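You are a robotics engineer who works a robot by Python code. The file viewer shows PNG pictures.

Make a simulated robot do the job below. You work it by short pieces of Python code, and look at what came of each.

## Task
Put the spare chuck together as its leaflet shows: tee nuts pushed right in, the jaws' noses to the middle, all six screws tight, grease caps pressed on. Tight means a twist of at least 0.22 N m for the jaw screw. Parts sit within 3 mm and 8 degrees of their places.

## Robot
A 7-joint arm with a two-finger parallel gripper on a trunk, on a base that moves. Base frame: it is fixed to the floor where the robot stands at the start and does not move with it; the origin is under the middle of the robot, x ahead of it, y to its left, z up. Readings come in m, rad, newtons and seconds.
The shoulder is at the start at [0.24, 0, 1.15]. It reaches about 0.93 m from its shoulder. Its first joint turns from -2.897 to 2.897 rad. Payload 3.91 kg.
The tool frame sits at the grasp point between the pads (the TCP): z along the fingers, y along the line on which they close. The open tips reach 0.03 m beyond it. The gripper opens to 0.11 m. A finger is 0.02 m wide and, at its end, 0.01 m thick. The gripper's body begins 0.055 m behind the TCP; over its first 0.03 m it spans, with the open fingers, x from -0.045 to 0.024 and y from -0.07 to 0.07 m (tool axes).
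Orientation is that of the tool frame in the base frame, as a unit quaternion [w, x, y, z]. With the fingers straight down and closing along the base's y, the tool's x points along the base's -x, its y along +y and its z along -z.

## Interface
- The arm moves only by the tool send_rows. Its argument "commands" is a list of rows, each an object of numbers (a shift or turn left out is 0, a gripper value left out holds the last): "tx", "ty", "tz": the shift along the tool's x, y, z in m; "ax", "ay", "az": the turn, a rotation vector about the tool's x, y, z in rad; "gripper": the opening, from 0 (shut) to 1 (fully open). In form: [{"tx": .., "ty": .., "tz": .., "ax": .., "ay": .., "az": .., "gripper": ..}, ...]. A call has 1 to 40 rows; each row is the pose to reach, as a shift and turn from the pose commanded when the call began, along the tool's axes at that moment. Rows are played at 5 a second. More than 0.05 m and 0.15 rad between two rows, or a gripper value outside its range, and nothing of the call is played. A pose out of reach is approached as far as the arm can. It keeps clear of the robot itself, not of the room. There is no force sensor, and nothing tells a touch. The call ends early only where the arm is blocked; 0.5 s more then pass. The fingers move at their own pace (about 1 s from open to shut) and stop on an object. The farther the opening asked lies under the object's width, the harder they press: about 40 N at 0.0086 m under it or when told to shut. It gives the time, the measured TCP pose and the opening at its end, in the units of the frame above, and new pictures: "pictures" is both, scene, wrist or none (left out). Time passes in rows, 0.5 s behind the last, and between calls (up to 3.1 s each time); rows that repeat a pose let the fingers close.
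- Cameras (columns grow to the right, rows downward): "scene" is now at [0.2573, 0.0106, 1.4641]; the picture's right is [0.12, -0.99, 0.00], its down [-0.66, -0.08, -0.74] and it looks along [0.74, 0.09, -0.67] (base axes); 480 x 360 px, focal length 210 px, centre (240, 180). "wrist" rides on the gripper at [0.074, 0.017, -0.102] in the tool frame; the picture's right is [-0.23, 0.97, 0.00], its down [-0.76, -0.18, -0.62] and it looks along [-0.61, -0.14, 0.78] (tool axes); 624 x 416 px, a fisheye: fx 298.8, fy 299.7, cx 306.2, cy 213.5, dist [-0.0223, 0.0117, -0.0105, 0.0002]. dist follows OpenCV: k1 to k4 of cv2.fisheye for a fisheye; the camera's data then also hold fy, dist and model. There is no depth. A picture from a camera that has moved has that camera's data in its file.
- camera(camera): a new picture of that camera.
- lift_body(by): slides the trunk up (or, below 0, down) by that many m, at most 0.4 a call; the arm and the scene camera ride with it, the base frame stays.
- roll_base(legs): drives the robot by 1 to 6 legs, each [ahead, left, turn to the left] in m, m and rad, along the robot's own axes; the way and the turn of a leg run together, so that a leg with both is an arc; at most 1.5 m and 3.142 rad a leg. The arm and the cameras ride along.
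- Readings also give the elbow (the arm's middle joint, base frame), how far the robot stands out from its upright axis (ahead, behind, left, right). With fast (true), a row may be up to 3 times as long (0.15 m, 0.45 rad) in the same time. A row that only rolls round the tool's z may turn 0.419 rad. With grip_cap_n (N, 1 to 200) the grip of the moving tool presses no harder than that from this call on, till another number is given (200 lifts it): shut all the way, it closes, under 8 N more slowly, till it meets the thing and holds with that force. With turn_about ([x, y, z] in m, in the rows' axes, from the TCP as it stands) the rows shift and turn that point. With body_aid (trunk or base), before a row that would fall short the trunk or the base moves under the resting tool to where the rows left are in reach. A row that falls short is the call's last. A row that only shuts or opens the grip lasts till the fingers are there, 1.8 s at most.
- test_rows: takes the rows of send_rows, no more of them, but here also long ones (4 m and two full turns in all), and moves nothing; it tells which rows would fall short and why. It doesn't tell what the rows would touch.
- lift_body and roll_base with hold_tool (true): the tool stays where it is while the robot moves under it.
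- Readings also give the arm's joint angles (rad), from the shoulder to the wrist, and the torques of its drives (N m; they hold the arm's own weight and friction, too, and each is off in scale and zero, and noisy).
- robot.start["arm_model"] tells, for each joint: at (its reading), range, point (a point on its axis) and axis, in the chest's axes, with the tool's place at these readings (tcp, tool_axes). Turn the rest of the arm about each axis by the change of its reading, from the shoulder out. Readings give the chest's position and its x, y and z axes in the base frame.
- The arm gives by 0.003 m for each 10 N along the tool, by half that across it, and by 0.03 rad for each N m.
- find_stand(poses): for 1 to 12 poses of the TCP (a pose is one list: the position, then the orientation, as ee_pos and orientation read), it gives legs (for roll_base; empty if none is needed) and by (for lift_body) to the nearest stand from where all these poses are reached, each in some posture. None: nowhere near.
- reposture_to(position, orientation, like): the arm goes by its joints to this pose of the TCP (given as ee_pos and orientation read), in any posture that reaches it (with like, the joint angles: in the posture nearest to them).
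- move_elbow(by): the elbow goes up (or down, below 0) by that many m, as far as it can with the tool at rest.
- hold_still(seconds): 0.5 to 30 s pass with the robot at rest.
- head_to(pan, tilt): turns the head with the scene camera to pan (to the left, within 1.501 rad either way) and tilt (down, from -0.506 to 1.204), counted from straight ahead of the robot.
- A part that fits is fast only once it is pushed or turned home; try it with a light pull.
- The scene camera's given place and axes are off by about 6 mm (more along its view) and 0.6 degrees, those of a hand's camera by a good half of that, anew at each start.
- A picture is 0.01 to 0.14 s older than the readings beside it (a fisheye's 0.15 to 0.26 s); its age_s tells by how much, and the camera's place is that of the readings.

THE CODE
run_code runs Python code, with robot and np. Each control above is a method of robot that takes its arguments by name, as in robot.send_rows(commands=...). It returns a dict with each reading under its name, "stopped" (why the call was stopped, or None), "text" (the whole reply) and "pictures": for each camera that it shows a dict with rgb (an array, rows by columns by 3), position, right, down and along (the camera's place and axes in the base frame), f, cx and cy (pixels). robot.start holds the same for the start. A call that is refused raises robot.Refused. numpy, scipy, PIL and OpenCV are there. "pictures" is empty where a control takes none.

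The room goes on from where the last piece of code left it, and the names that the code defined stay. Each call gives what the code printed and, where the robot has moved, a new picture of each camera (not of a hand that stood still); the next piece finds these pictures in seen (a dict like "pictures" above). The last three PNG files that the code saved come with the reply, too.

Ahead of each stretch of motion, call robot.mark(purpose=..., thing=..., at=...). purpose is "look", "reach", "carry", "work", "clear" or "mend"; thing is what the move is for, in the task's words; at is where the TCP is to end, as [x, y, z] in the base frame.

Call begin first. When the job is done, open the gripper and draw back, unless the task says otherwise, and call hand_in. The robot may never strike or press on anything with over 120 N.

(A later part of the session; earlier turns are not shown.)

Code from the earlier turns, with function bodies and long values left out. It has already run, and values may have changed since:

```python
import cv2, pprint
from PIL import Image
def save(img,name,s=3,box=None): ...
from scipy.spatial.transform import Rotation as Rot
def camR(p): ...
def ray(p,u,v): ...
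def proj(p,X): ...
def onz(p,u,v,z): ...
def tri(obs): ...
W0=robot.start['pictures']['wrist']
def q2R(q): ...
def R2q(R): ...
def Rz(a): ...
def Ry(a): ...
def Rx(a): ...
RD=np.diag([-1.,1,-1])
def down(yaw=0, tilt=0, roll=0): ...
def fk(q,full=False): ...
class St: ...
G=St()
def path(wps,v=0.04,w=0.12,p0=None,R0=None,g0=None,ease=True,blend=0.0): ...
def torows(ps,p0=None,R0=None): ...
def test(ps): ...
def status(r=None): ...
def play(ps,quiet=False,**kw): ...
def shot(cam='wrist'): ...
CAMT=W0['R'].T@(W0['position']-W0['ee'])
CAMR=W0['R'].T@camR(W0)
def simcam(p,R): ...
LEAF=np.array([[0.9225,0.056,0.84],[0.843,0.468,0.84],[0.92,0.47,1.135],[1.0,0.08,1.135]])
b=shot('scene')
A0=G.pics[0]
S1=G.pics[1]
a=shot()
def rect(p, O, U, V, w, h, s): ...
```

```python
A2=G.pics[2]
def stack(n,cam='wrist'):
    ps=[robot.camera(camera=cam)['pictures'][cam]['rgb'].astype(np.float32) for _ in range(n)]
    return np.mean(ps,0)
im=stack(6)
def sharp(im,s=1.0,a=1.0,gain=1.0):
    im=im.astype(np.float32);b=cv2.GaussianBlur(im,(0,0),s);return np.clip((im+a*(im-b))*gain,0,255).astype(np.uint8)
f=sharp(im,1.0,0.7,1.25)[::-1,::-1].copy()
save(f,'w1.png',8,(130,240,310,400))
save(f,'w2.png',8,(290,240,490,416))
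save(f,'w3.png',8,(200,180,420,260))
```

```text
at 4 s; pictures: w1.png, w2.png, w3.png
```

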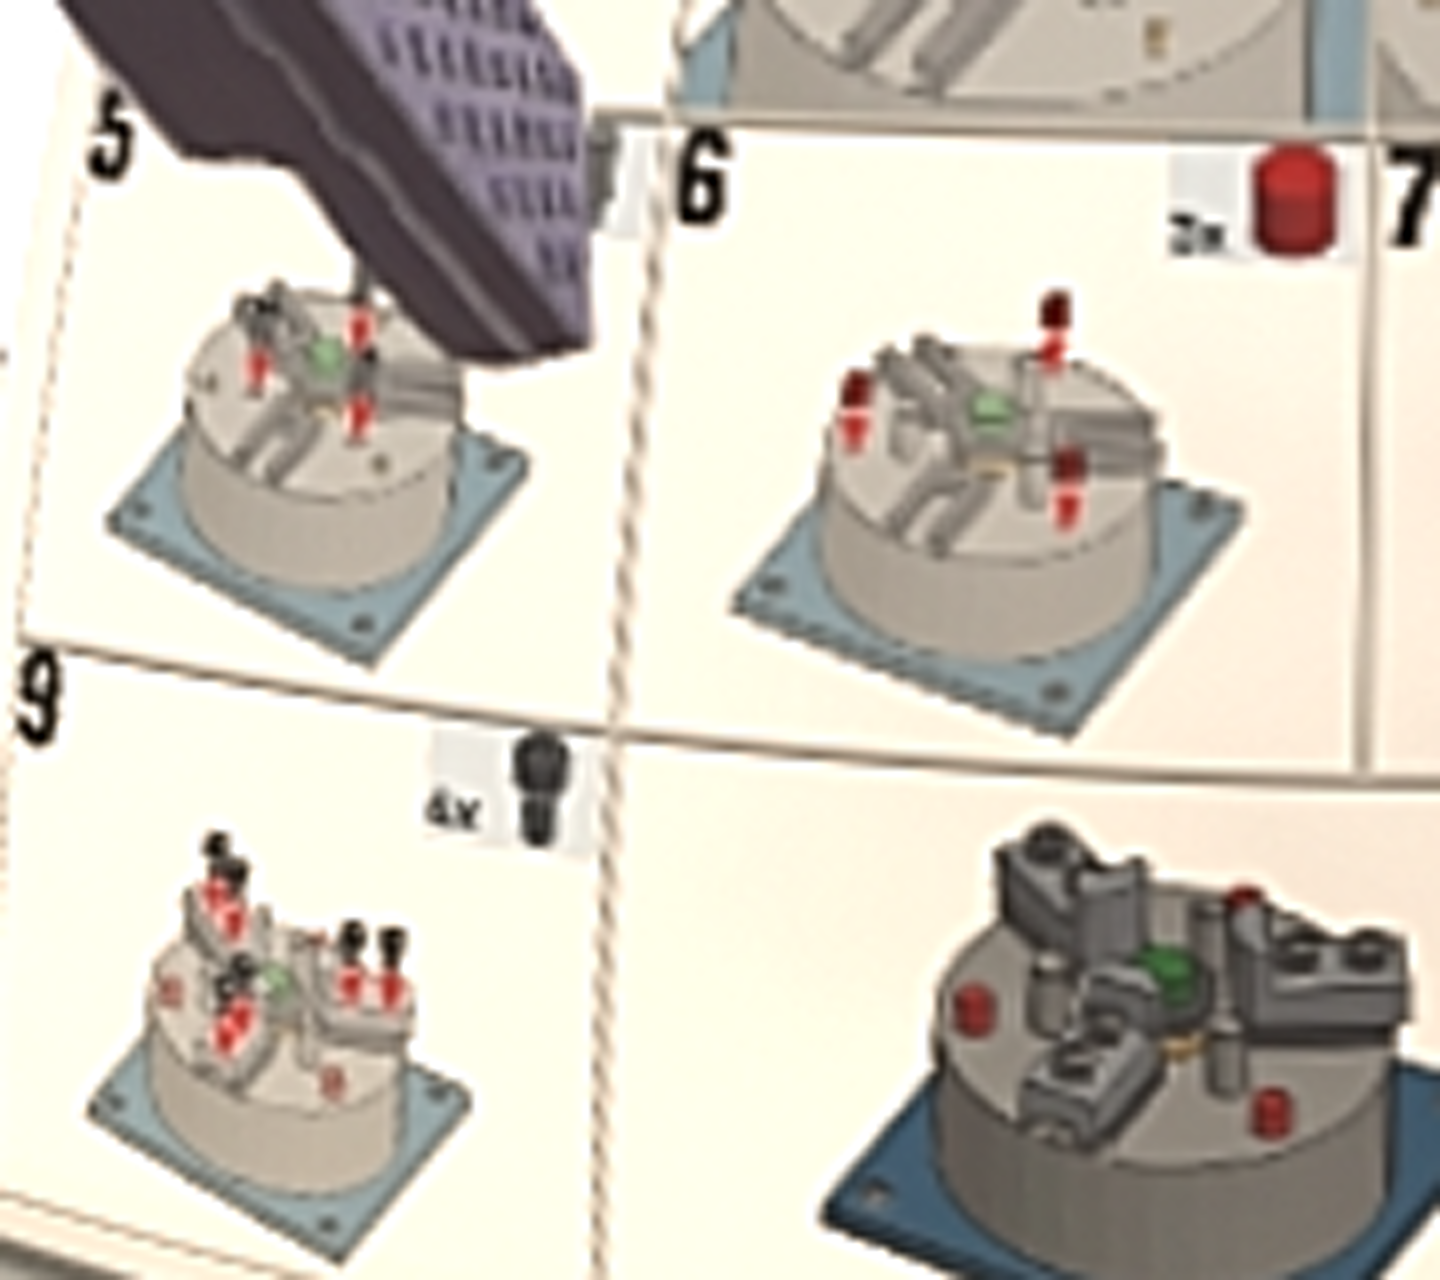

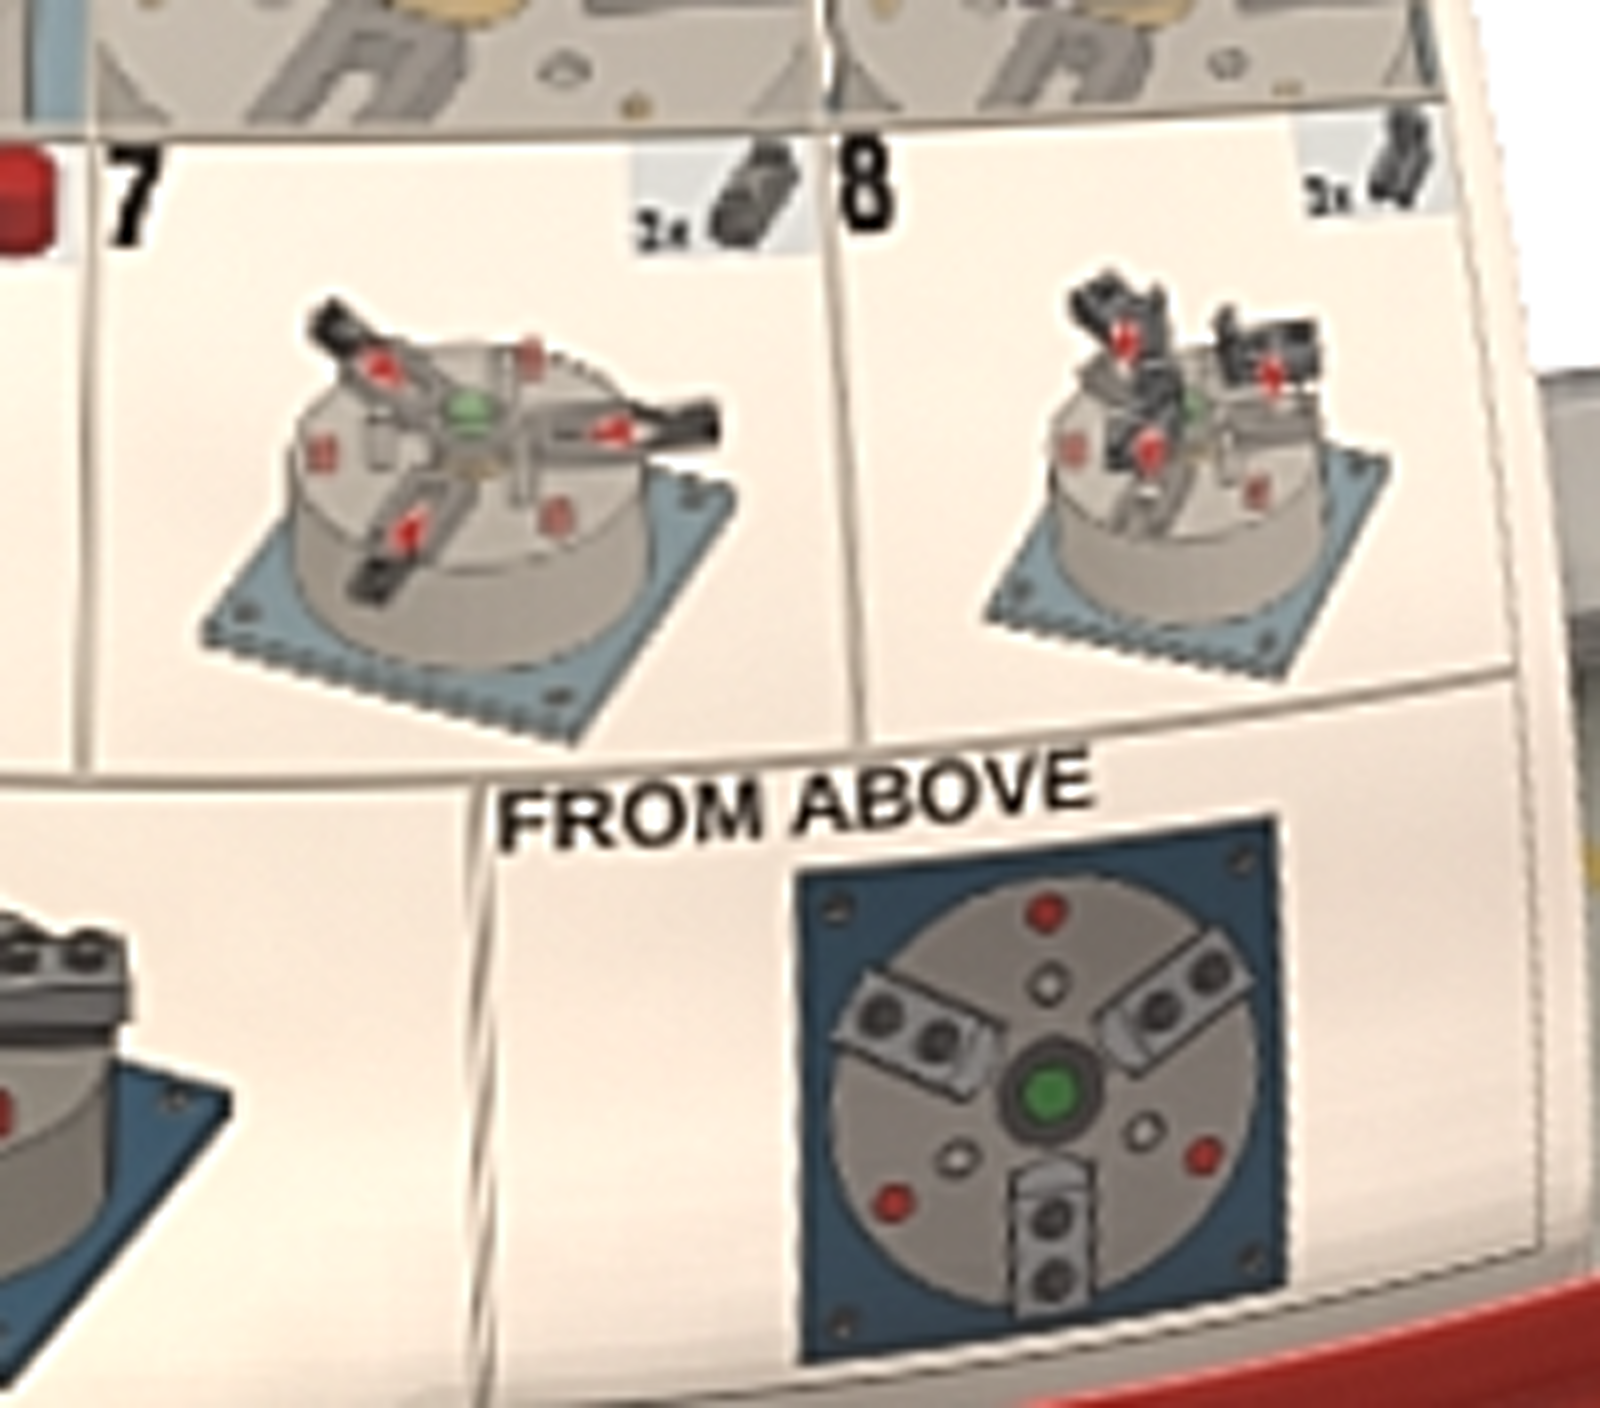

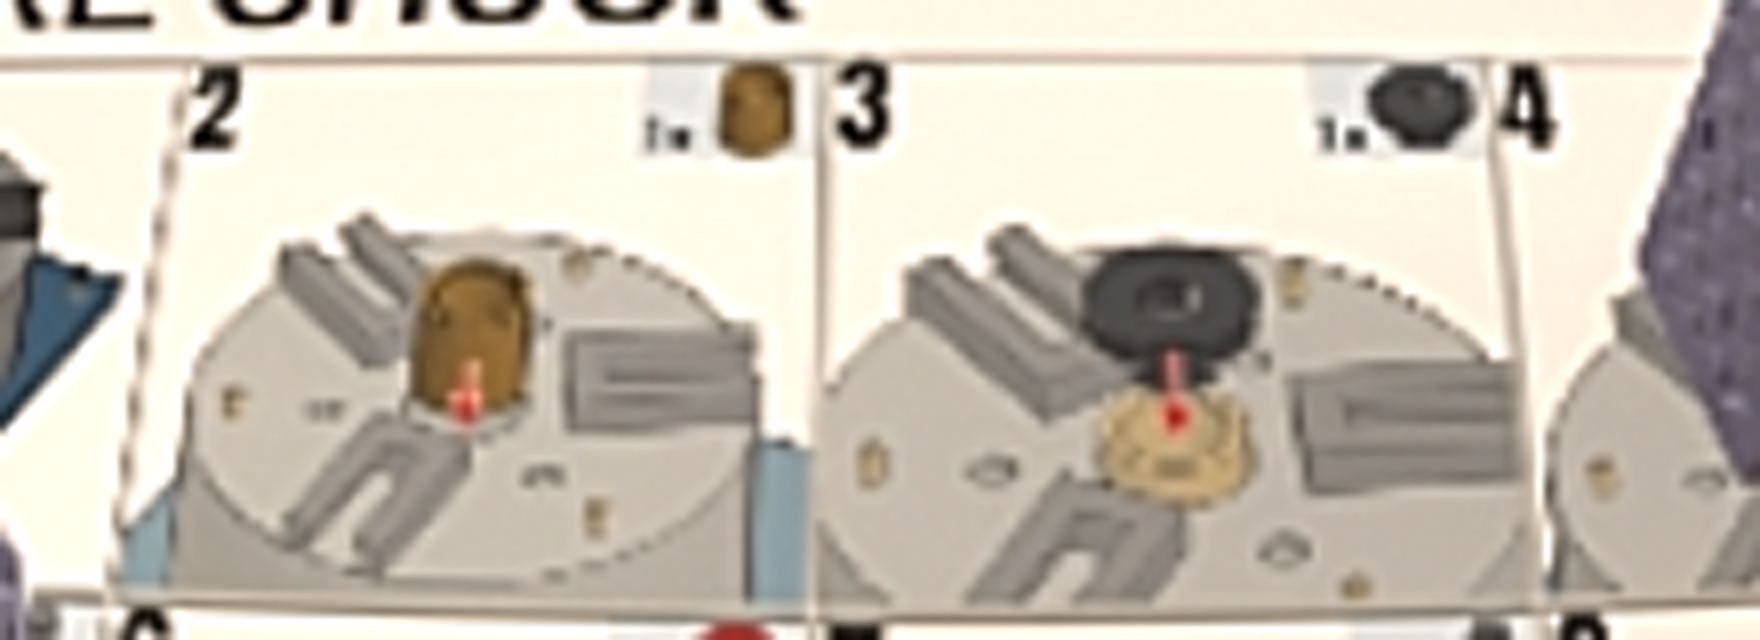

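```python
robot.mark(purpose='reach',thing='bronze bush',at=[0.589,0.31,0.893])
play(path([((0.589,0.31,0.99),down(11),0.6)]))
def shotn(n=4,cam='wrist'):
    p=shot(cam);acc=[p['rgb'].astype(np.float32)]
    for _ in range(n-1): acc.append(robot.camera(camera=cam)['pictures'][cam]['rgb'].astype(np.float32))
    p['rgb']=np.clip(np.mean(acc,0)+.5,0,255).astype(np.uint8);return p
a=shotn();print(a['id'])
save(a['rgb'],'w.png',2.5,(0,0,624,300))
def fingerpts(w):
    return np.array([[sx*0.01,sy*(w/2+t),z] for sy in(-1,1) for sx in(1,-1) for t in (0,0.01) for z in (0.03,)])
def toolcam(p):
    c=dict(p);c.update(position=CAMT,right=CAMR[:,0],down=CAMR[:,1],along=CAMR[:,2]);return c
def view(p,name,box,s,pts=None,lines=None,grid=True,gain=1.0,img=None,gam=1.0):
    x0,y0,x1,y1=[int(round(b)) for b in box];src=p['rgb'] if img is None else img
    M=np.array([[s,0,-x0*s],[0,s,-y0*s]],float)   # source pixel centre (u,v) lands at ((u-x0)*s,(v-y0)*s)
    im=cv2.warpAffine(src,M,(int((x1-x0)*s),int((y1-y0)*s)),flags=cv2.INTER_CUBIC)
    im=np.clip((im/255.)**gam*gain*255,0,255).astype(np.uint8)
    f=lambda uv:(int(round((uv[0]-x0)*s*16)),int(round((uv[1]-y0)*s*16)))
    if grid:
        st=10 if s>=5 else 20
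        for x in range((x0//st+1)*st,x1,st):
            cv2.line(im,(int((x-x0)*s),0),(int((x-x0)*s),8),(0,255,255),1);cv2.putText(im,str(x),(int((x-x0)*s)-12,20),0,0.4,(0,255,255),1)
        for y in range((y0//st+1)*st,y1,st):
            cv2.line(im,(0,int((y-y0)*s)),(8,int((y-y0)*s)),(0,255,255),1);cv2.putText(im,str(y),(10,int((y-y0)*s)+4),0,0.4,(0,255,255),1)
    if pts is not None:
        for uv in np.reshape(pts,(-1,2)): cv2.circle(im,f(uv),40,(0,255,0),-1,cv2.LINE_AA,4)
    if lines is not None:
        for L in lines: cv2.polylines(im,[np.array([f(uv) for uv in L],np.int32)],False,(0,255,0),1,cv2.LINE_AA,4)
    if name: Image.fromarray(im).save(name)
    return im
view(a,'w2.png',(200,100,440,280),6,proj(toolcam(a),fingerpts(a['w'])))
```

```text
t 6.3 pos [0.5897 0.3086 0.992 ] err mm [ 0.7 -1.4  2. ] rot err deg [-0.01  0.11  0.02] w 0.0661 stop None
  q [0.243, 1.616, -1.466, 1.925, 1.655, -1.653, 1.497] tq [1.16, 17.14, 10.37, -1.01, -0.27, 0.1, 0.03] chest z 1.1437
3
at 6 s; pictures: scene, wrist, w.png, w2.png
```

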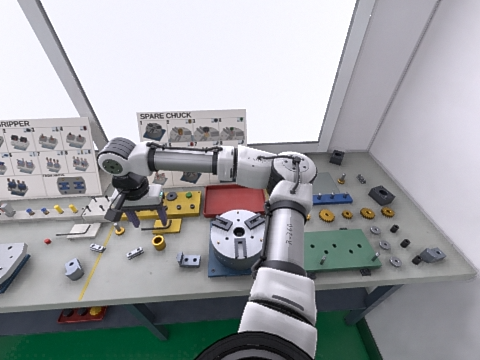

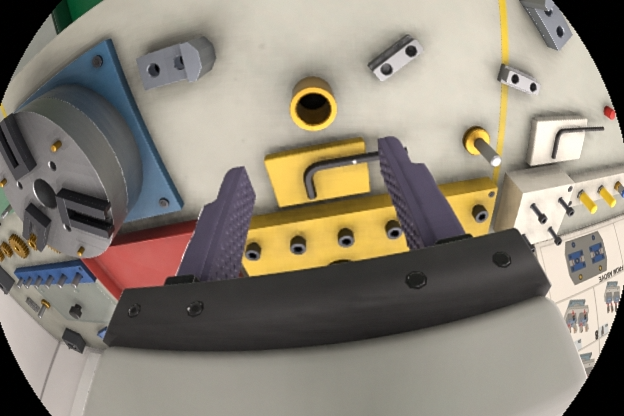

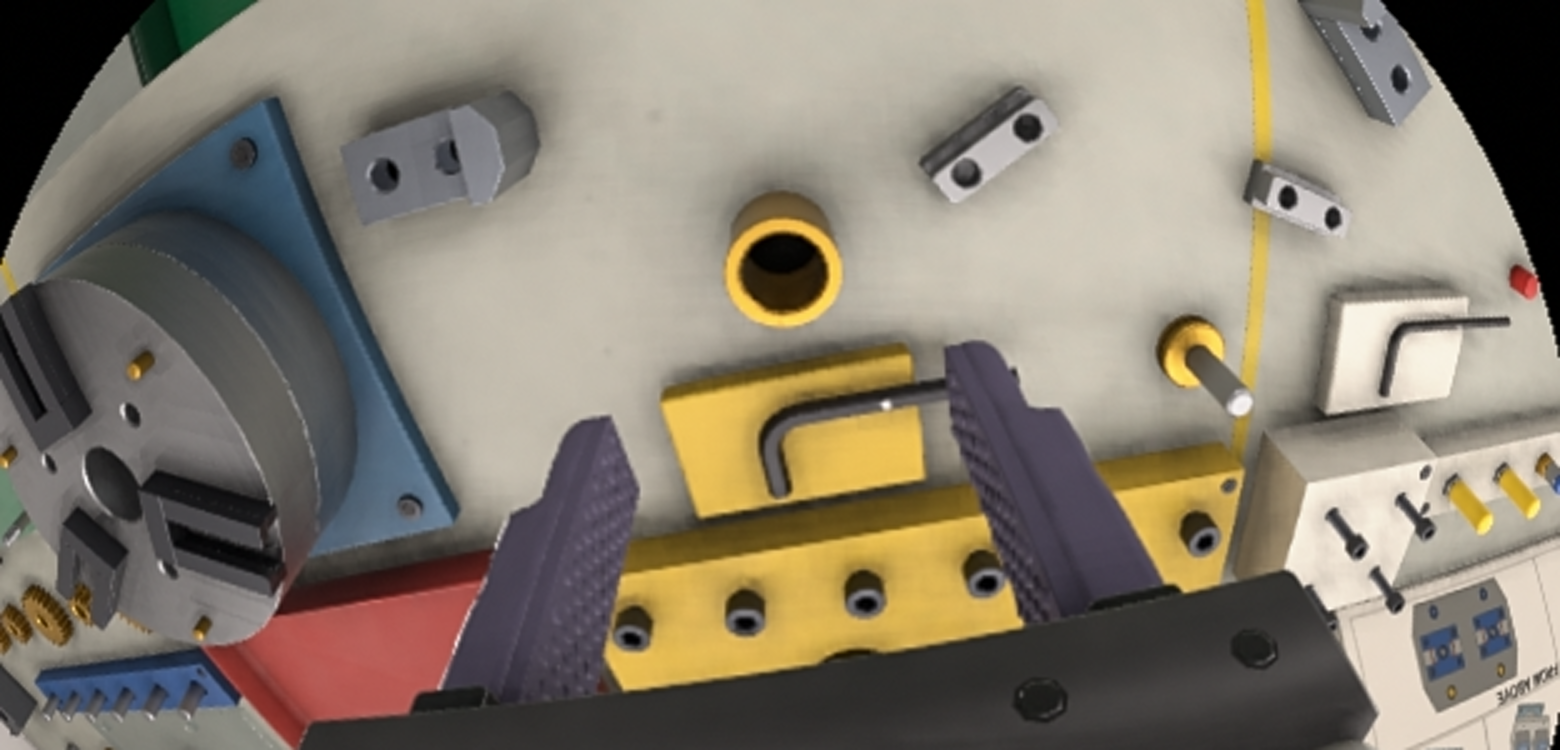

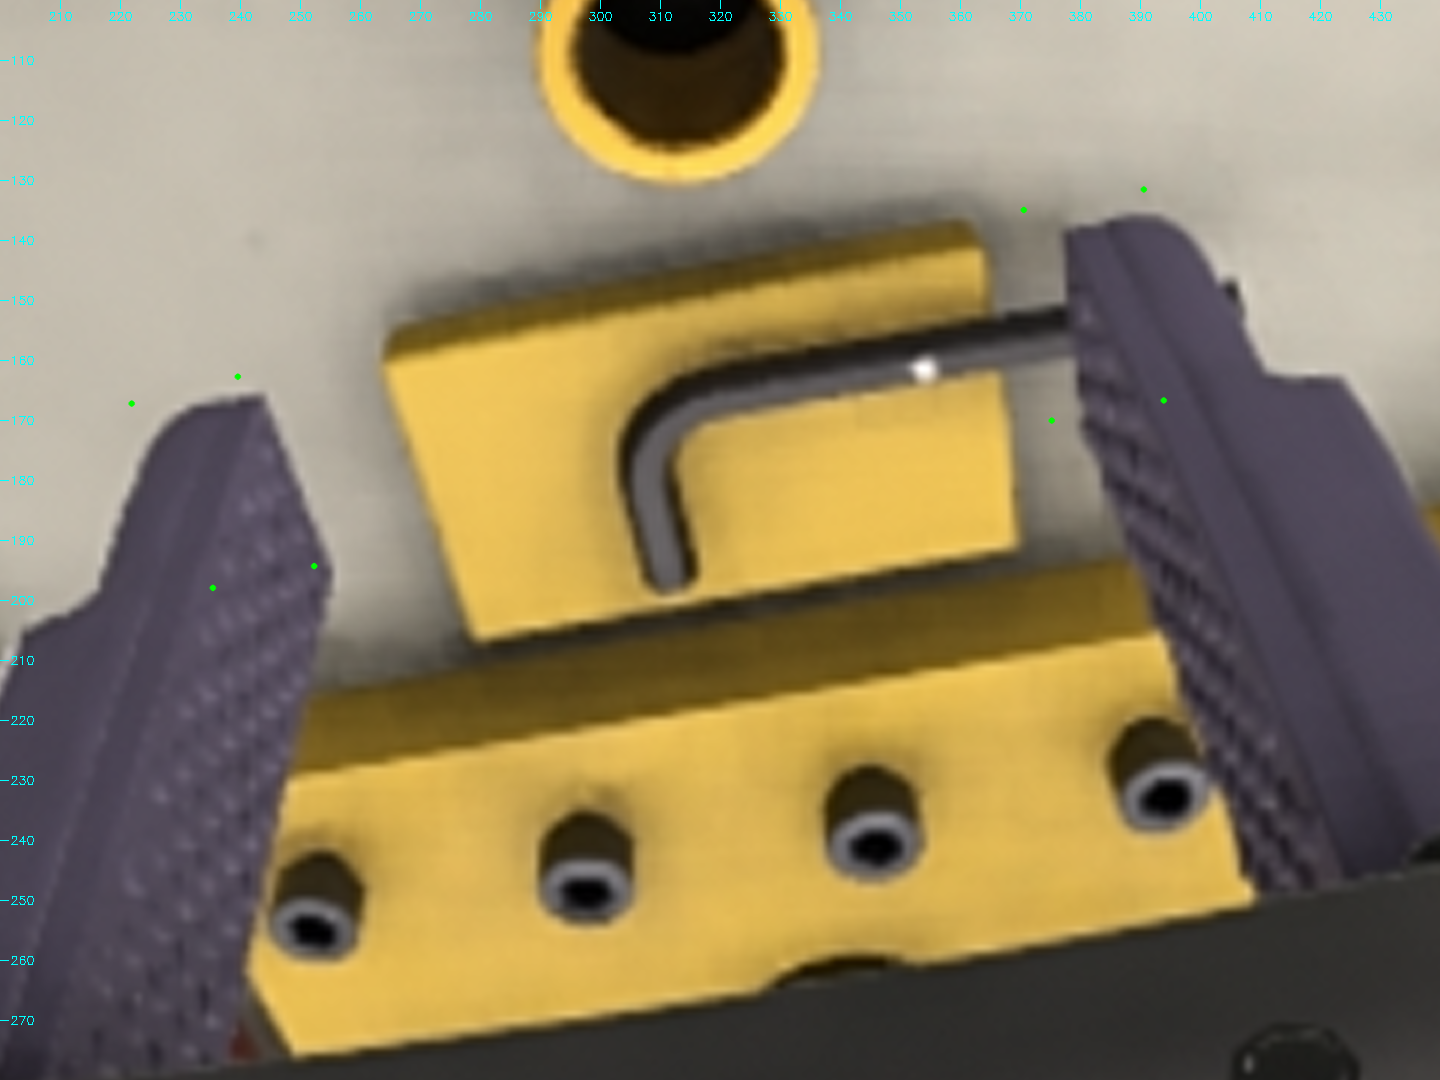

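```python
i1=view(A2,None,(175,160,245,230),9,img=im.astype(np.uint8),gam=0.7)
i2=view(A2,None,(400,115,470,185),9,img=im.astype(np.uint8),gam=0.7)
A3=G.pics[3]
i3=view(A3,None,(210,150,280,220),9,gam=0.7)
i4=view(A3,None,(355,120,425,190),9,gam=0.7)
Image.fromarray(np.vstack([np.hstack([i1,i2]),np.hstack([i3,i4])])).save('f.png')
view(A0,'a0.png',(0,0,624,210),2.8)
view(W0,'w0.png',(190,100,510,280),5)
```

```text
at 6 s; pictures: f.png, a0.png, w0.png
```

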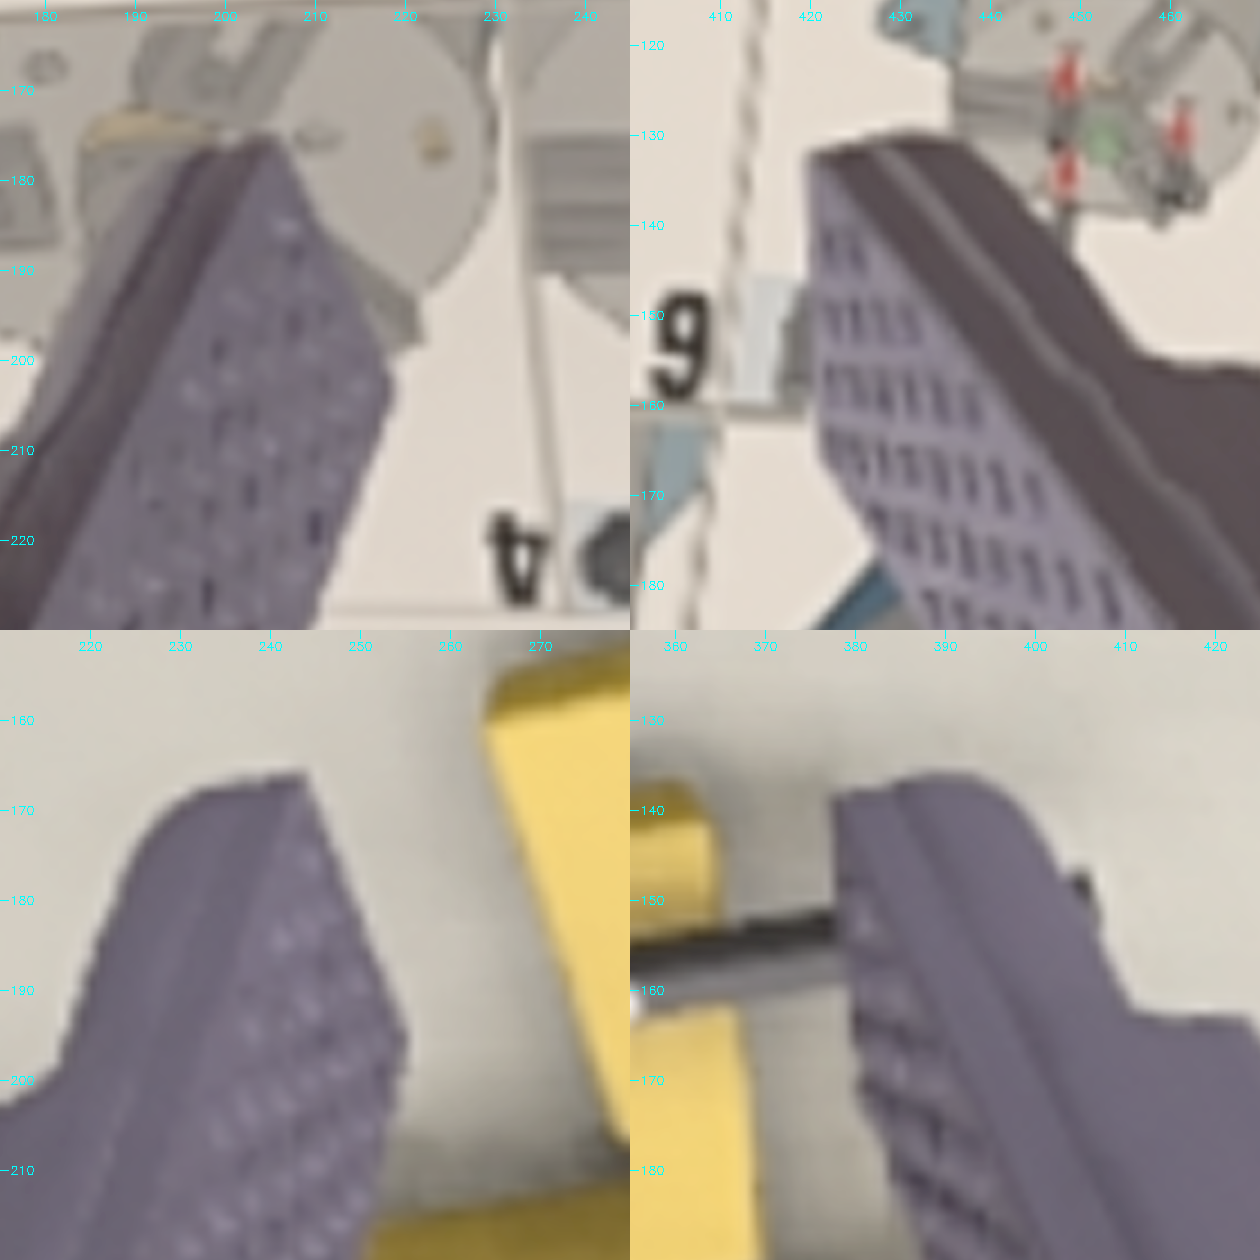

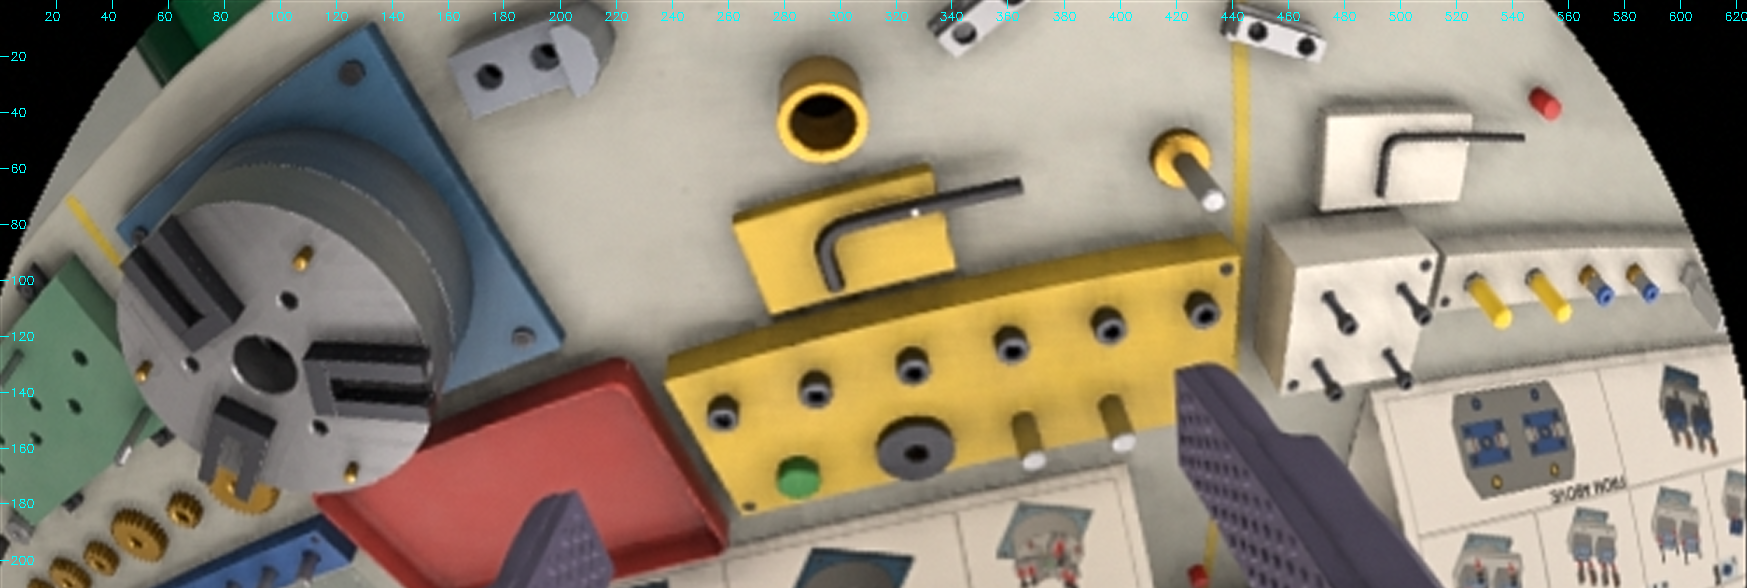

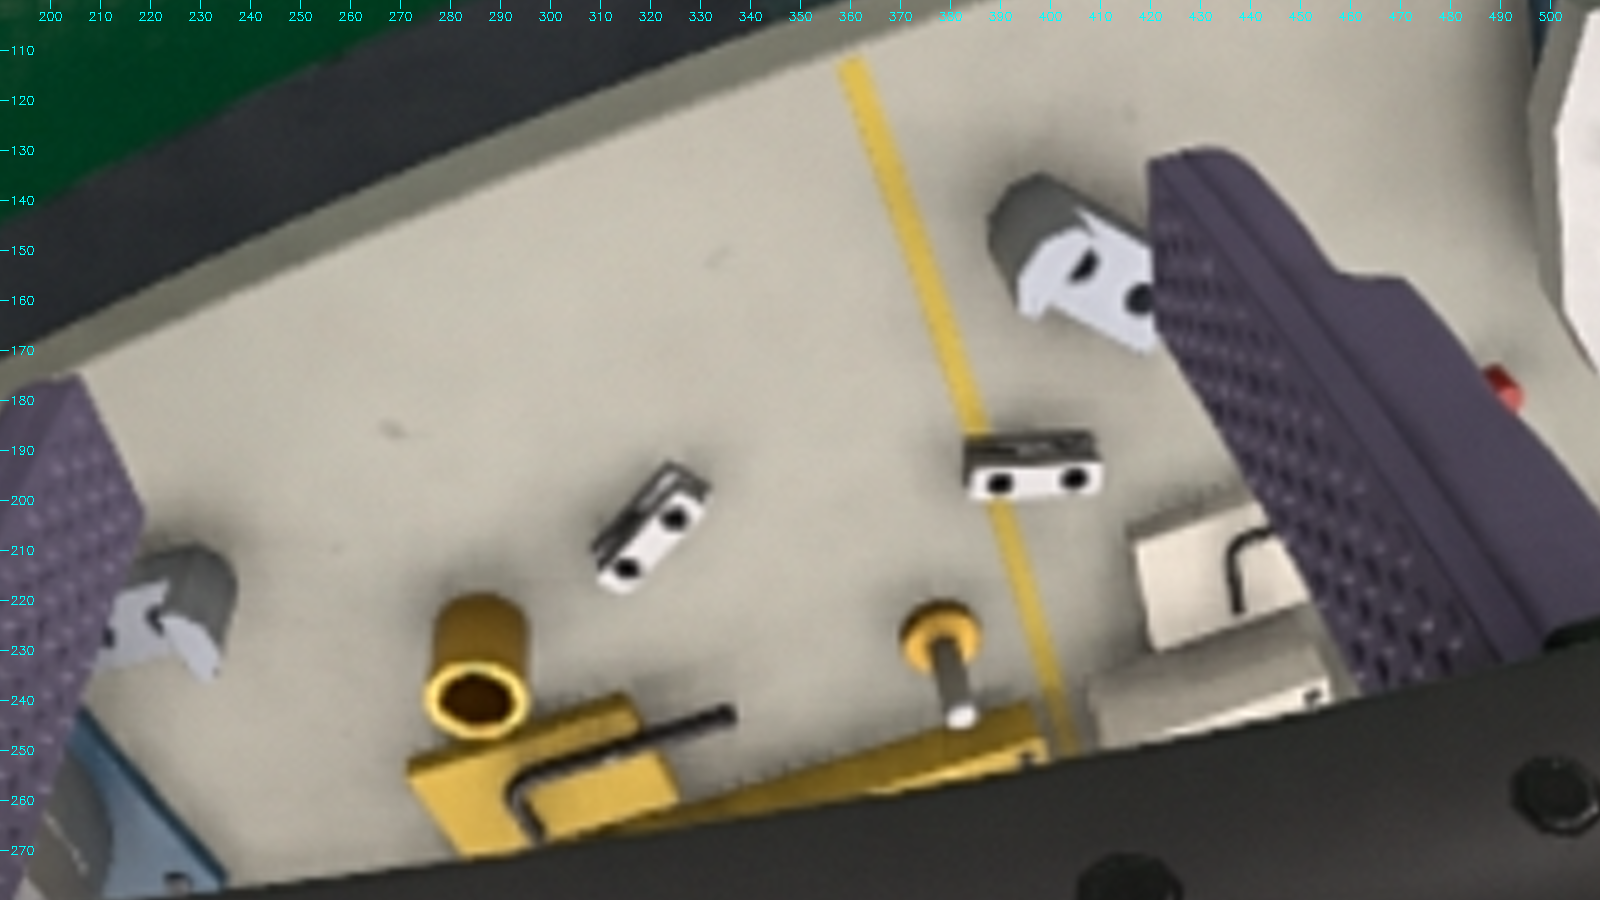

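```python
from scipy.optimize import least_squares
W0['id']='W0';W0['w']=0.1099
FING=[(0.1099,-1,1,205.3,175.0),(0.1099,-1,-1,218.8,202.5),(0.1099,1,1,419.6,131.8),(0.1099,1,-1,421.2,165.3),
      (0.0661,-1,1,243.9,165.8),(0.0661,-1,-1,255.4,195.6),(0.0661,1,1,377.3,138.5),(0.0661,1,-1,380.2,170.8)]
w_=lambda x,y:(W0,190+x/5,100+y/5);a_=lambda x,y:(A0,x/2.8,y/2.8);b_=lambda x,y:(A3,x/2.5-.3,y/2.5-.3);z_=lambda x,y:(A3,200+x/6,100+y/6)
TR={'bush':[w_(477,699),a_(822,122),b_(783,271)],'t1a':[w_(626,568),a_(964,33),b_(965,173)],'t1b':[w_(675,518),b_(1028,127)],
't2a':[w_(1000,483),a_(1257,32),b_(1288,197)],'t2b':[w_(1075,479),a_(1307,46),b_(1333,216)],'stem':[w_(961,715),a_(1213,201),b_(1239,401)],
'boltFL':[w_(177,882),a_(522,337),b_(409,507)],'boltNL':[a_(352,72),b_(243,152)],'spot':[w_(393,430),b_(655,116)],'yh':[w_(1026,757),a_(1226,269),b_(1229,485)],
's2':[a_(816,391),z_(314,930)],'s3':[a_(913,367),z_(586,891)],'s4':[a_(1012,349),z_(874,845)],'s5':[a_(1109,327),z_(1163,797)],'s6':[a_(1203,313),b_(1203,539)],
'bore':[a_(265,365),b_(113,484)],'ph':[a_(289,300),b_(130,413)],'pad':[w_(409,772),a_(733,223),z_(384,362)],'wh':[w_(1313,696),a_(1425,266),b_(1426,472)]}
CAMT0,CAMR0=CAMT.copy(),Rot.from_matrix(CAMR).as_matrix()
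def mk(ee,R,T=None,C=None):
    T=CAMT if T is None else T;C=CAMR if C is None else C
    Rc=R@C;return dict(model='fisheye',f=W0['f'],fy=W0['fy'],cx=W0['cx'],cy=W0['cy'],dist=W0['dist'],position=ee+R@T,right=Rc[:,0],down=Rc[:,1],along=Rc[:,2])
def fix(p):
    if p.get('model')=='fisheye' and 'ee' in p: p.update(mk(p['ee'],p['R']))
    return p
def BA(TR,sp=0.0004,sr=0.001,sf=0.5,show=True):
    views=list({o[0]['id']:o[0] for t in TR.values() for o in t}.values());vi={v['id']:i for i,v in enumerate(views)}
    names=list(TR);X0=np.array([tri(TR[n])[0] for n in names]);nv=len(views)
    idx=[[(j,o[1],o[2]) for j,n in enumerate(names) for o in TR[n] if o[0]['id']==v['id']] for v in views]
    idx=[np.array(a) for a in idx];F=np.array(FING)
    def res(x,split=False):
        T=CAMT0+x[:3];C=Rot.from_rotvec(x[3:6]).as_matrix()@CAMR0;hx,tz,dw=0.01+x[6],0.03+x[7],x[8]
        dv=x[9:9+6*nv].reshape(nv,6);X=x[9+6*nv:].reshape(-1,3);r=[x[:3]/0.003,x[3:6]/0.006,[x[6]/0.001,x[7]/0.001,x[8]/0.0005],(dv[:,:3]/sp).ravel(),(dv[:,3:]/sr).ravel()]
        c=mk(np.zeros(3),np.eye(3),T,C)
        r.append(((proj(c,np.stack([F[:,2]*hx,F[:,1]*(F[:,0]/2+dw),0*F[:,0]+tz],1))-F[:,3:])/sf).ravel())
        for i,v in enumerate(views):
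            c=mk(v['ee']+dv[i,:3],Rot.from_rotvec(dv[i,3:]).as_matrix()@v['R'],T,C);a=idx[i]
            r.append(((proj(c,X[a[:,0].astype(int)])-a[:,1:])/0.4).ravel())
        return r if split else np.concatenate(r)
    s=least_squares(res,np.r_[np.zeros(9+6*nv),X0.ravel()],x_scale=0.001,loss='soft_l1',f_scale=2)
    x=s.x;cov=np.linalg.inv(s.jac.T@s.jac);sd=np.sqrt(np.diag(cov))
    if show:
        print('dT mm',x[:3]*1e3,'+-',sd[:3]*1e3,'dR deg',np.degrees(x[3:6]),'+-',np.degrees(sd[3:6]),'finger',x[6:9]*1e3)
        r=res(x,True);print('finger res',np.round(r[5]*sf,1))
        for i,v in enumerate(views): print(v['id'],'n',len(idx[i]),'rms px',round(float(np.sqrt(np.mean(r[6+i]**2))*.4),2),'d',np.round(x[9+6*i:12+6*i]*1e3,2),np.round(np.degrees(x[12+6*i:15+6*i]),2))
    return CAMT0+x[:3],Rot.from_rotvec(x[3:6]).as_matrix()@CAMR0,dict(zip(names,x[9+6*nv:].reshape(-1,3))),x
CAMT,CAMR,PX,xx=BA(TR)
for k,v in PX.items():print(k,v)
for p in G.pics+[W0]:fix(p)
```

```text
dT mm [  77.9304 -121.7694   66.1912] +- [12.0597 17.2507 12.5667] dR deg [-28.1643 -37.0969 -22.911 ] +- [3.0545 2.317  3.7822] finger [ 0.9794 -6.5647 19.5244]
finger res [ 15.4  14.4  -0.2   3.2  -6.6  -0.4 -23.5 -19.2  15.2  10.7  -2.8  -2.1  17.2  -2.3  -0.9 -19.1]
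W0 n 11 rms px 2.63 d [   0.53  -95.33 -110.72] [ 0.03  0.26 -0.09]
0 n 17 rms px 9.26 d [-13.69  -0.17  -0.15] [12.79 -0.04 -0.01]
3 n 19 rms px 16.3 d [-0.11 65.64 49.99] [ 0.04 -2.94  0.3 ]
bush [0.5498 0.3385 1.0059]
t1a [0.5282 0.3847 0.9948]
t1b [0.5123 0.3967 0.9911]
t2a [0.4788 0.469  1.024 ]
t2b [0.4711 0.4865 1.0326]
stem [0.5211 0.453  1.0668]
boltFL [0.6176 0.2724 1.0091]
boltNL [0.5691 0.2457 0.9428]
spot [0.5879 0.3664 0.9148]
yh [0.5466 0.4877 1.0899]
s2 [0.4966 0.2568 1.0661]
s3 [0.4621 0.2412 1.0697]
s4 [2.854  4.0268 1.7573]
s5 [1.0416 1.1026 1.1534]
s6 [0.5626 0.483  1.1013]
bore [0.6142 0.2063 0.985 ]
ph [0.595  0.2161 0.9814]
pad [0.5822 0.323  1.0136]
wh [0.4849 0.5451 1.1225]
at 6 s; pictures: none, as the robot has not moved
```

```python
CAMT,CAMR=CAMT0.copy(),CAMR0.copy()
for p in G.pics+[W0]:fix(p)
for p in (W0,A0,A3): print(p['id'],p['ee'],R2q(p['R']),p['position'])
for n in TR: print(n,tri(TR[n]))
```

```text
W0 [0.3341 0.4065 1.1407] [0.0, -0.000999999500000375, 0.999999500000375, 0.0] [0.2624 0.4224 1.241 ]
0 [0.5603 0.3119 1.11  ] [0.15395251297349202, -0.0679790317025809, 0.9856959596874229, 0.008997224784165116] [0.4602 0.3145 1.1836]
3 [0.5897 0.3086 0.992 ] [-0.0010003792155976901, -0.09603640469737824, 0.9953773195197017, 0.0] [0.5165 0.3107 1.0924]
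bush (array([0.5867, 0.3115, 0.8839]), [0.0007, 0.002, 0.0017])
t1a (array([0.5602, 0.3685, 0.8642]), [0.0015, 0.0023, 0.0017])
t1b (array([0.542, 0.388, 0.866]), [0.001, 0.001])
t2a (array([0.5535, 0.4914, 0.8654]), [0.0018, 0.0028, 0.0021])
t2b (array([0.5567, 0.5162, 0.8658]), [0.0015, 0.0026, 0.0018])
stem (array([0.623 , 0.468 , 0.8945]), [0.0013, 0.0026, 0.0018])
boltFL (array([0.6832, 0.1519, 0.8582]), [0.0002, 0.0012, 0.0013])
boltNL (array([0.5219, 0.1346, 0.8737]), [0.0013, 0.0013])
spot (array([0.5523, 0.2701, 0.7587]), [0.0091, 0.0091])
yh (array([0.6737, 0.494 , 0.8727]), [0.0012, 0.0025, 0.0017])
s2 (array([0.5633, 0.302 , 1.0571]), [0.0078, 0.0078])
s3 (array([0.5243, 0.3159, 1.0963]), [0.0099, 0.0099])
s4 (array([0.4776, 0.3126, 1.1474]), [0.0134, 0.0134])
s5 (array([0.4959, 0.3173, 1.1267]), [0.0186, 0.0186])
s6 (array([0.6841, 0.4738, 0.895 ]), [0.0015, 0.0015])
bore (array([0.6148, 0.0655, 0.9286]), [0.0012, 0.0012])
ph (array([0.5869, 0.0995, 0.9315]), [0.0012, 0.0012])
pad (array([0.6442, 0.2665, 0.8538]), [0.0002, 0.0013, 0.0013])
wh (array([0.6538, 0.5998, 0.8904]), [0.0017, 0.0028, 0.002])
at 6 s; pictures: none, as the robot has not moved
```

```python
for k in('spot','s2','s3','s4','s5'):TR.pop(k)
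TR.update({'s1':[a_(723,413),z_(314,930)],'s2':[a_(816,391),z_(586,891)],'s3':[a_(913,367),z_(874,845)],'s4':[a_(1012,349),z_(1163,797)]})
CAMT,CAMR,PX,xx=BA(TR)
for k,v in PX.items():print(k,v)
for p in G.pics+[W0]:fix(p)
```

```text
dT mm [ 1.4719 -2.7144 -0.3457] +- [0.6318 0.4575 1.4147] dR deg [-0.0803 -0.0953 -0.2127] +- [0.1545 0.1678 0.1057] finger [-0.6325 -1.4623  0.4216]
finger res [ 0.3  0.3  0.1  0.6  0.1 -0.2 -0.4 -1.1 -0.2 -0.  -0.  -0.2 -0.4 -0.1  0.5  0.4]
W0 n 10 rms px 0.17 d [ 0.29 -0.22  0.22] [-0.01 -0.04 -0.05]
0 n 17 rms px 0.23 d [-2.09  0.83  0.16] [0.07 0.06 0.06]
3 n 18 rms px 0.16 d [ 0.59 -0.4  -0.41] [-0.05 -0.02 -0.01]
bush [0.5848 0.3098 0.8861]
t1a [0.5588 0.3666 0.8655]
t1b [0.5422 0.3859 0.8658]
t2a [0.5517 0.4895 0.8663]
t2b [0.5548 0.5143 0.8666]
stem [0.6212 0.4663 0.8952]
boltFL [0.678  0.1543 0.8645]
boltNL [0.5217 0.1296 0.8694]
yh [0.6718 0.4925 0.8736]
s6 [0.6895 0.4786 0.886 ]
bore [0.6141 0.0641 0.9287]
ph [0.5864 0.0973 0.9311]
pad [0.6409 0.2656 0.858 ]
wh [0.6516 0.5983 0.8913]
s1 [0.7106 0.251  0.9063]
s2 [0.7064 0.2931 0.9034]
s3 [0.7033 0.3368 0.8983]
s4 [0.7065 0.3849 0.8868]
at 6 s; pictures: none, as the robot has not moved
```

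```python
for i in range(3):
    r=robot.camera(camera='wrist');print(r.keys());print(r['text']);p=r['pictures']['wrist']
    R=camR(p)@CAMR0.T;print(p['position'],p['position']-R@CAMT0,R2q(R),p['age_s'],repr(p['right'].tolist()))
print(A3['ee'],R2q(A3['R']),G.p,R2q(G.R))
```

```text
dict_keys(['stopped', 'text', 'taken', 'pictures'])
taken
[0.5145 0.311  1.0928] [0.5875 0.309  0.9922] [-0.0021133693254177213, -0.09701599639551305, 0.9952805707240269, -0.00012511089296216946] 0.218 [0.0381, 0.9993, -0.0007]
dict_keys(['stopped', 'text', 'taken', 'pictures'])
taken
[0.5145 0.311  1.0928] [0.5875 0.309  0.9922] [-0.0021133693254177213, -0.09701599639551305, 0.9952805707240269, -0.00012511089296216946] 0.218 [0.0381, 0.9993, -0.0007]
dict_keys(['stopped', 'text', 'taken', 'pictures'])
taken
[0.5145 0.311  1.0928] [0.5875 0.309  0.9922] [-0.0021133693254177213, -0.09701599639551305, 0.9952805707240269, -0.00012511089296216946] 0.218 [0.0381, 0.9993, -0.0007]
[0.5897 0.3086 0.992 ] [-0.0010003792155976901, -0.09603640469737824, 0.9953773195197017, 0.0] [0.589 0.31  0.99 ] [-1.4239493800846102e-16, -0.09584575252022395, 0.9953961983671787, -7.891412378199233e-18]
at 6 s; pictures: none, as the robot has not moved
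```

```python
CN=RD.T@np.array([[0.2284,0.9736,0.0001],[0.761,-0.1786,0.6237],[0.6073,-0.1423,-0.7817]]).T;CN=Rot.from_matrix(CN).as_matrix()
TN=np.array([0.0740,0.01736,-0.102])
def handof(p):
    R=Rot.from_matrix(camR(p)).as_matrix()@CN.T;return np.array(p['position'])-R@TN,R
def shot(cam='wrist'):
    p=robot.camera(camera=cam)['pictures'][cam]
    if cam=='wrist':
        p['ee'],p['R']=handof(p);p['cmd']=(G.p.copy(),G.R.copy());p['read']=np.array(G.last['ee_pos']);fix(p)
    p['w']=G.last['grip_width'];p['cam']=cam;p['id']=len(G.pics);G.pics.append(p);return p
def hand():
    return handof(robot.camera(camera='wrist')['pictures']['wrist'])
def status(r=None):
    r=r or G.last;e=np.array(r['ee_pos']);h,Rh=hand();G.h,G.Rh=h,Rh
    print('t',r['time'],'hand',h,'hand-cmd mm',np.round((h-G.p)*1e3,1),'read-cmd',np.round((e-G.p)*1e3,1),'rot deg',np.round(np.degrees(Rot.from_matrix(Rh@G.R.T).as_rotvec()),2),'w',r['grip_width'],'stop',r['stopped'])
    print('  q',r['joint angles'],'tq',r['joint torques'],'chest z',r['chest position'][2])
ps_t=np.array([0.2624,0.4224,1.241])-RD@TN;Rs_a=q2R(robot.start['orientation']);ps_a=np.array(robot.start['ee_pos'])
D=RD@Rs_a.T
G.p=ps_t+D@(G.p-ps_a);G.R=D@G.R
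status()
A3['ee'],A3['R']=hand();W0['ee'],W0['R']=ps_t,RD
A0['ee']=ps_t+D@(np.array([0.56,0.31,1.11])-ps_a);A0['R']=D@down(8,18)
CAMT0,CAMR0=TN.copy(),CN.copy()
CAMT,CAMR,PX,xx=BA(TR)
for p in G.pics+[W0]:fix(p)
print(PX['bush'],PX['bore'],PX['t1a'])
play(path([((0.586,0.310,0.935),down(11),0.5)]))
A4=shotn();view(A4,'w.png',(0,0,624,300),2.8)
```

```text
t 6.3 hand [0.59   0.308  0.9905] hand-cmd mm [-1.1  0.   2.2] read-cmd [-1.4  0.6  3.7] rot deg [-0.04  0.24  0.13] w 0.0661 stop None
  q [0.243, 1.616, -1.466, 1.925, 1.655, -1.653, 1.497] tq [1.16, 17.14, 10.37, -1.01, -0.27, 0.1, 0.03] chest z 1.1437
dT mm [-0.8217 -4.4766  0.375 ] +- [0.6482 0.4852 1.5392] dR deg [-0.2436  0.0183 -0.1632] +- [0.1653 0.1683 0.1108] finger [-0.6063 -1.7714  0.5718]
finger res [ 0.4  0.3  0.1  0.7 -0.  -0.2 -0.5 -1.1 -0.2 -0.  -0.  -0.2 -0.3 -0.1  0.6  0.4]
W0 n 10 rms px 0.15 d [ 0.2  -0.29  0.21] [-0.02 -0.04 -0.04]
0 n 17 rms px 0.23 d [-3.43  2.55 -0.  ] [0.05 0.1  0.07]
3 n 18 rms px 0.16 d [ 0.87 -0.62 -0.2 ] [-0.02 -0.04 -0.03]
[0.5846 0.3091 0.8861] [0.6134 0.0656 0.929 ] [0.5585 0.3657 0.8661]
t 7.8 hand [0.5847 0.3111 0.9346] hand-cmd mm [-1.3  1.1 -0.4] read-cmd [-1.6 -0.2  0.7] rot deg [0.03 0.28 0.14] w 0.055 stop None
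  q [0.241, 1.529, -1.569, 1.943, 1.534, -1.587, 1.51] tq [0.61, 17.99, 10.57, -0.17, -0.05, -0.1, 0.02] chest z 1.1504
at 8 s; pictures: scene, wrist, w.png
```

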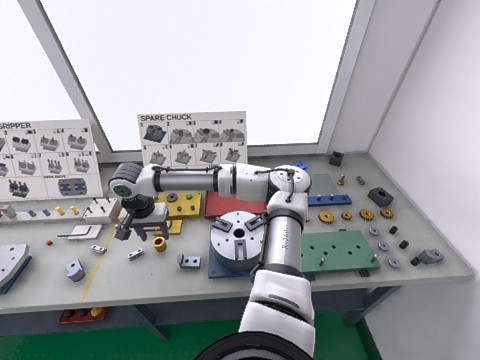

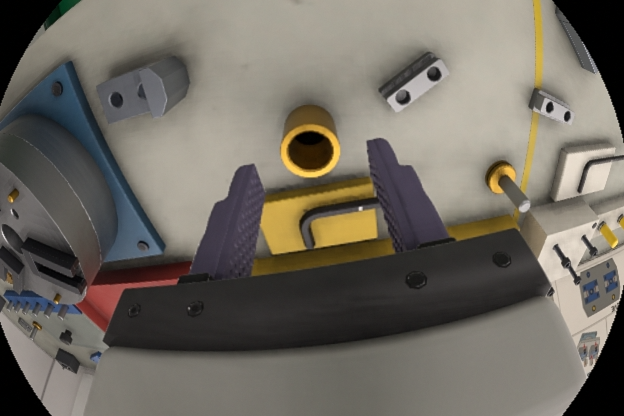

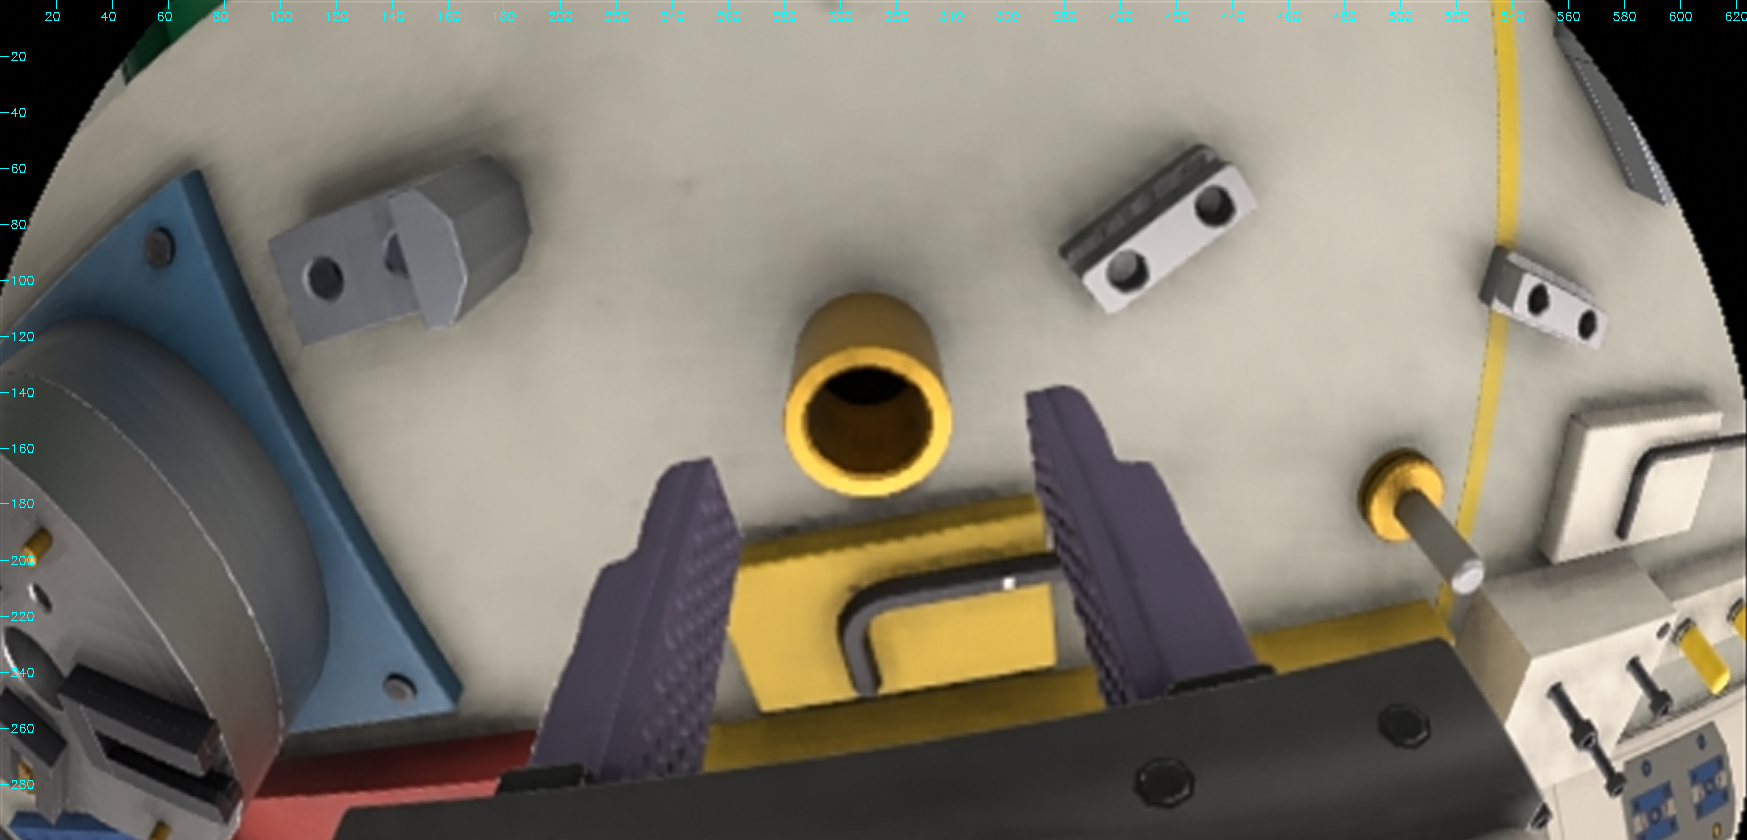

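```python
B=shotn(6)
print(A4['ee'],B['ee'],handof(seen['wrist'])[0])
def shift(a,b,box):
    x0,y0,x1,y1=box;g=lambda p:cv2.cvtColor(p['rgb'],cv2.COLOR_RGB2GRAY)[y0:y1,x0:x1].astype(np.float32)
    return cv2.findTransformECC(g(a),g(b),np.eye(2,3,dtype=np.float32),cv2.MOTION_TRANSLATION)[1][:,2]
print(shift(A4,B,(270,40,460,130)),shift(seen['wrist'],B,(270,40,460,130)))
A4=B
i1=view(A4,None,(235,130,385,210),8,gam=0.8)
Image.fromarray(i1).save('f.png')
```

```text
[0.5847 0.3111 0.9346] [0.5847 0.3111 0.9346] [0.5847 0.3111 0.9346]
[ 0.0025 -0.0022] [-0.0032 -0.0047]
at 8 s; pictures: f.png
```

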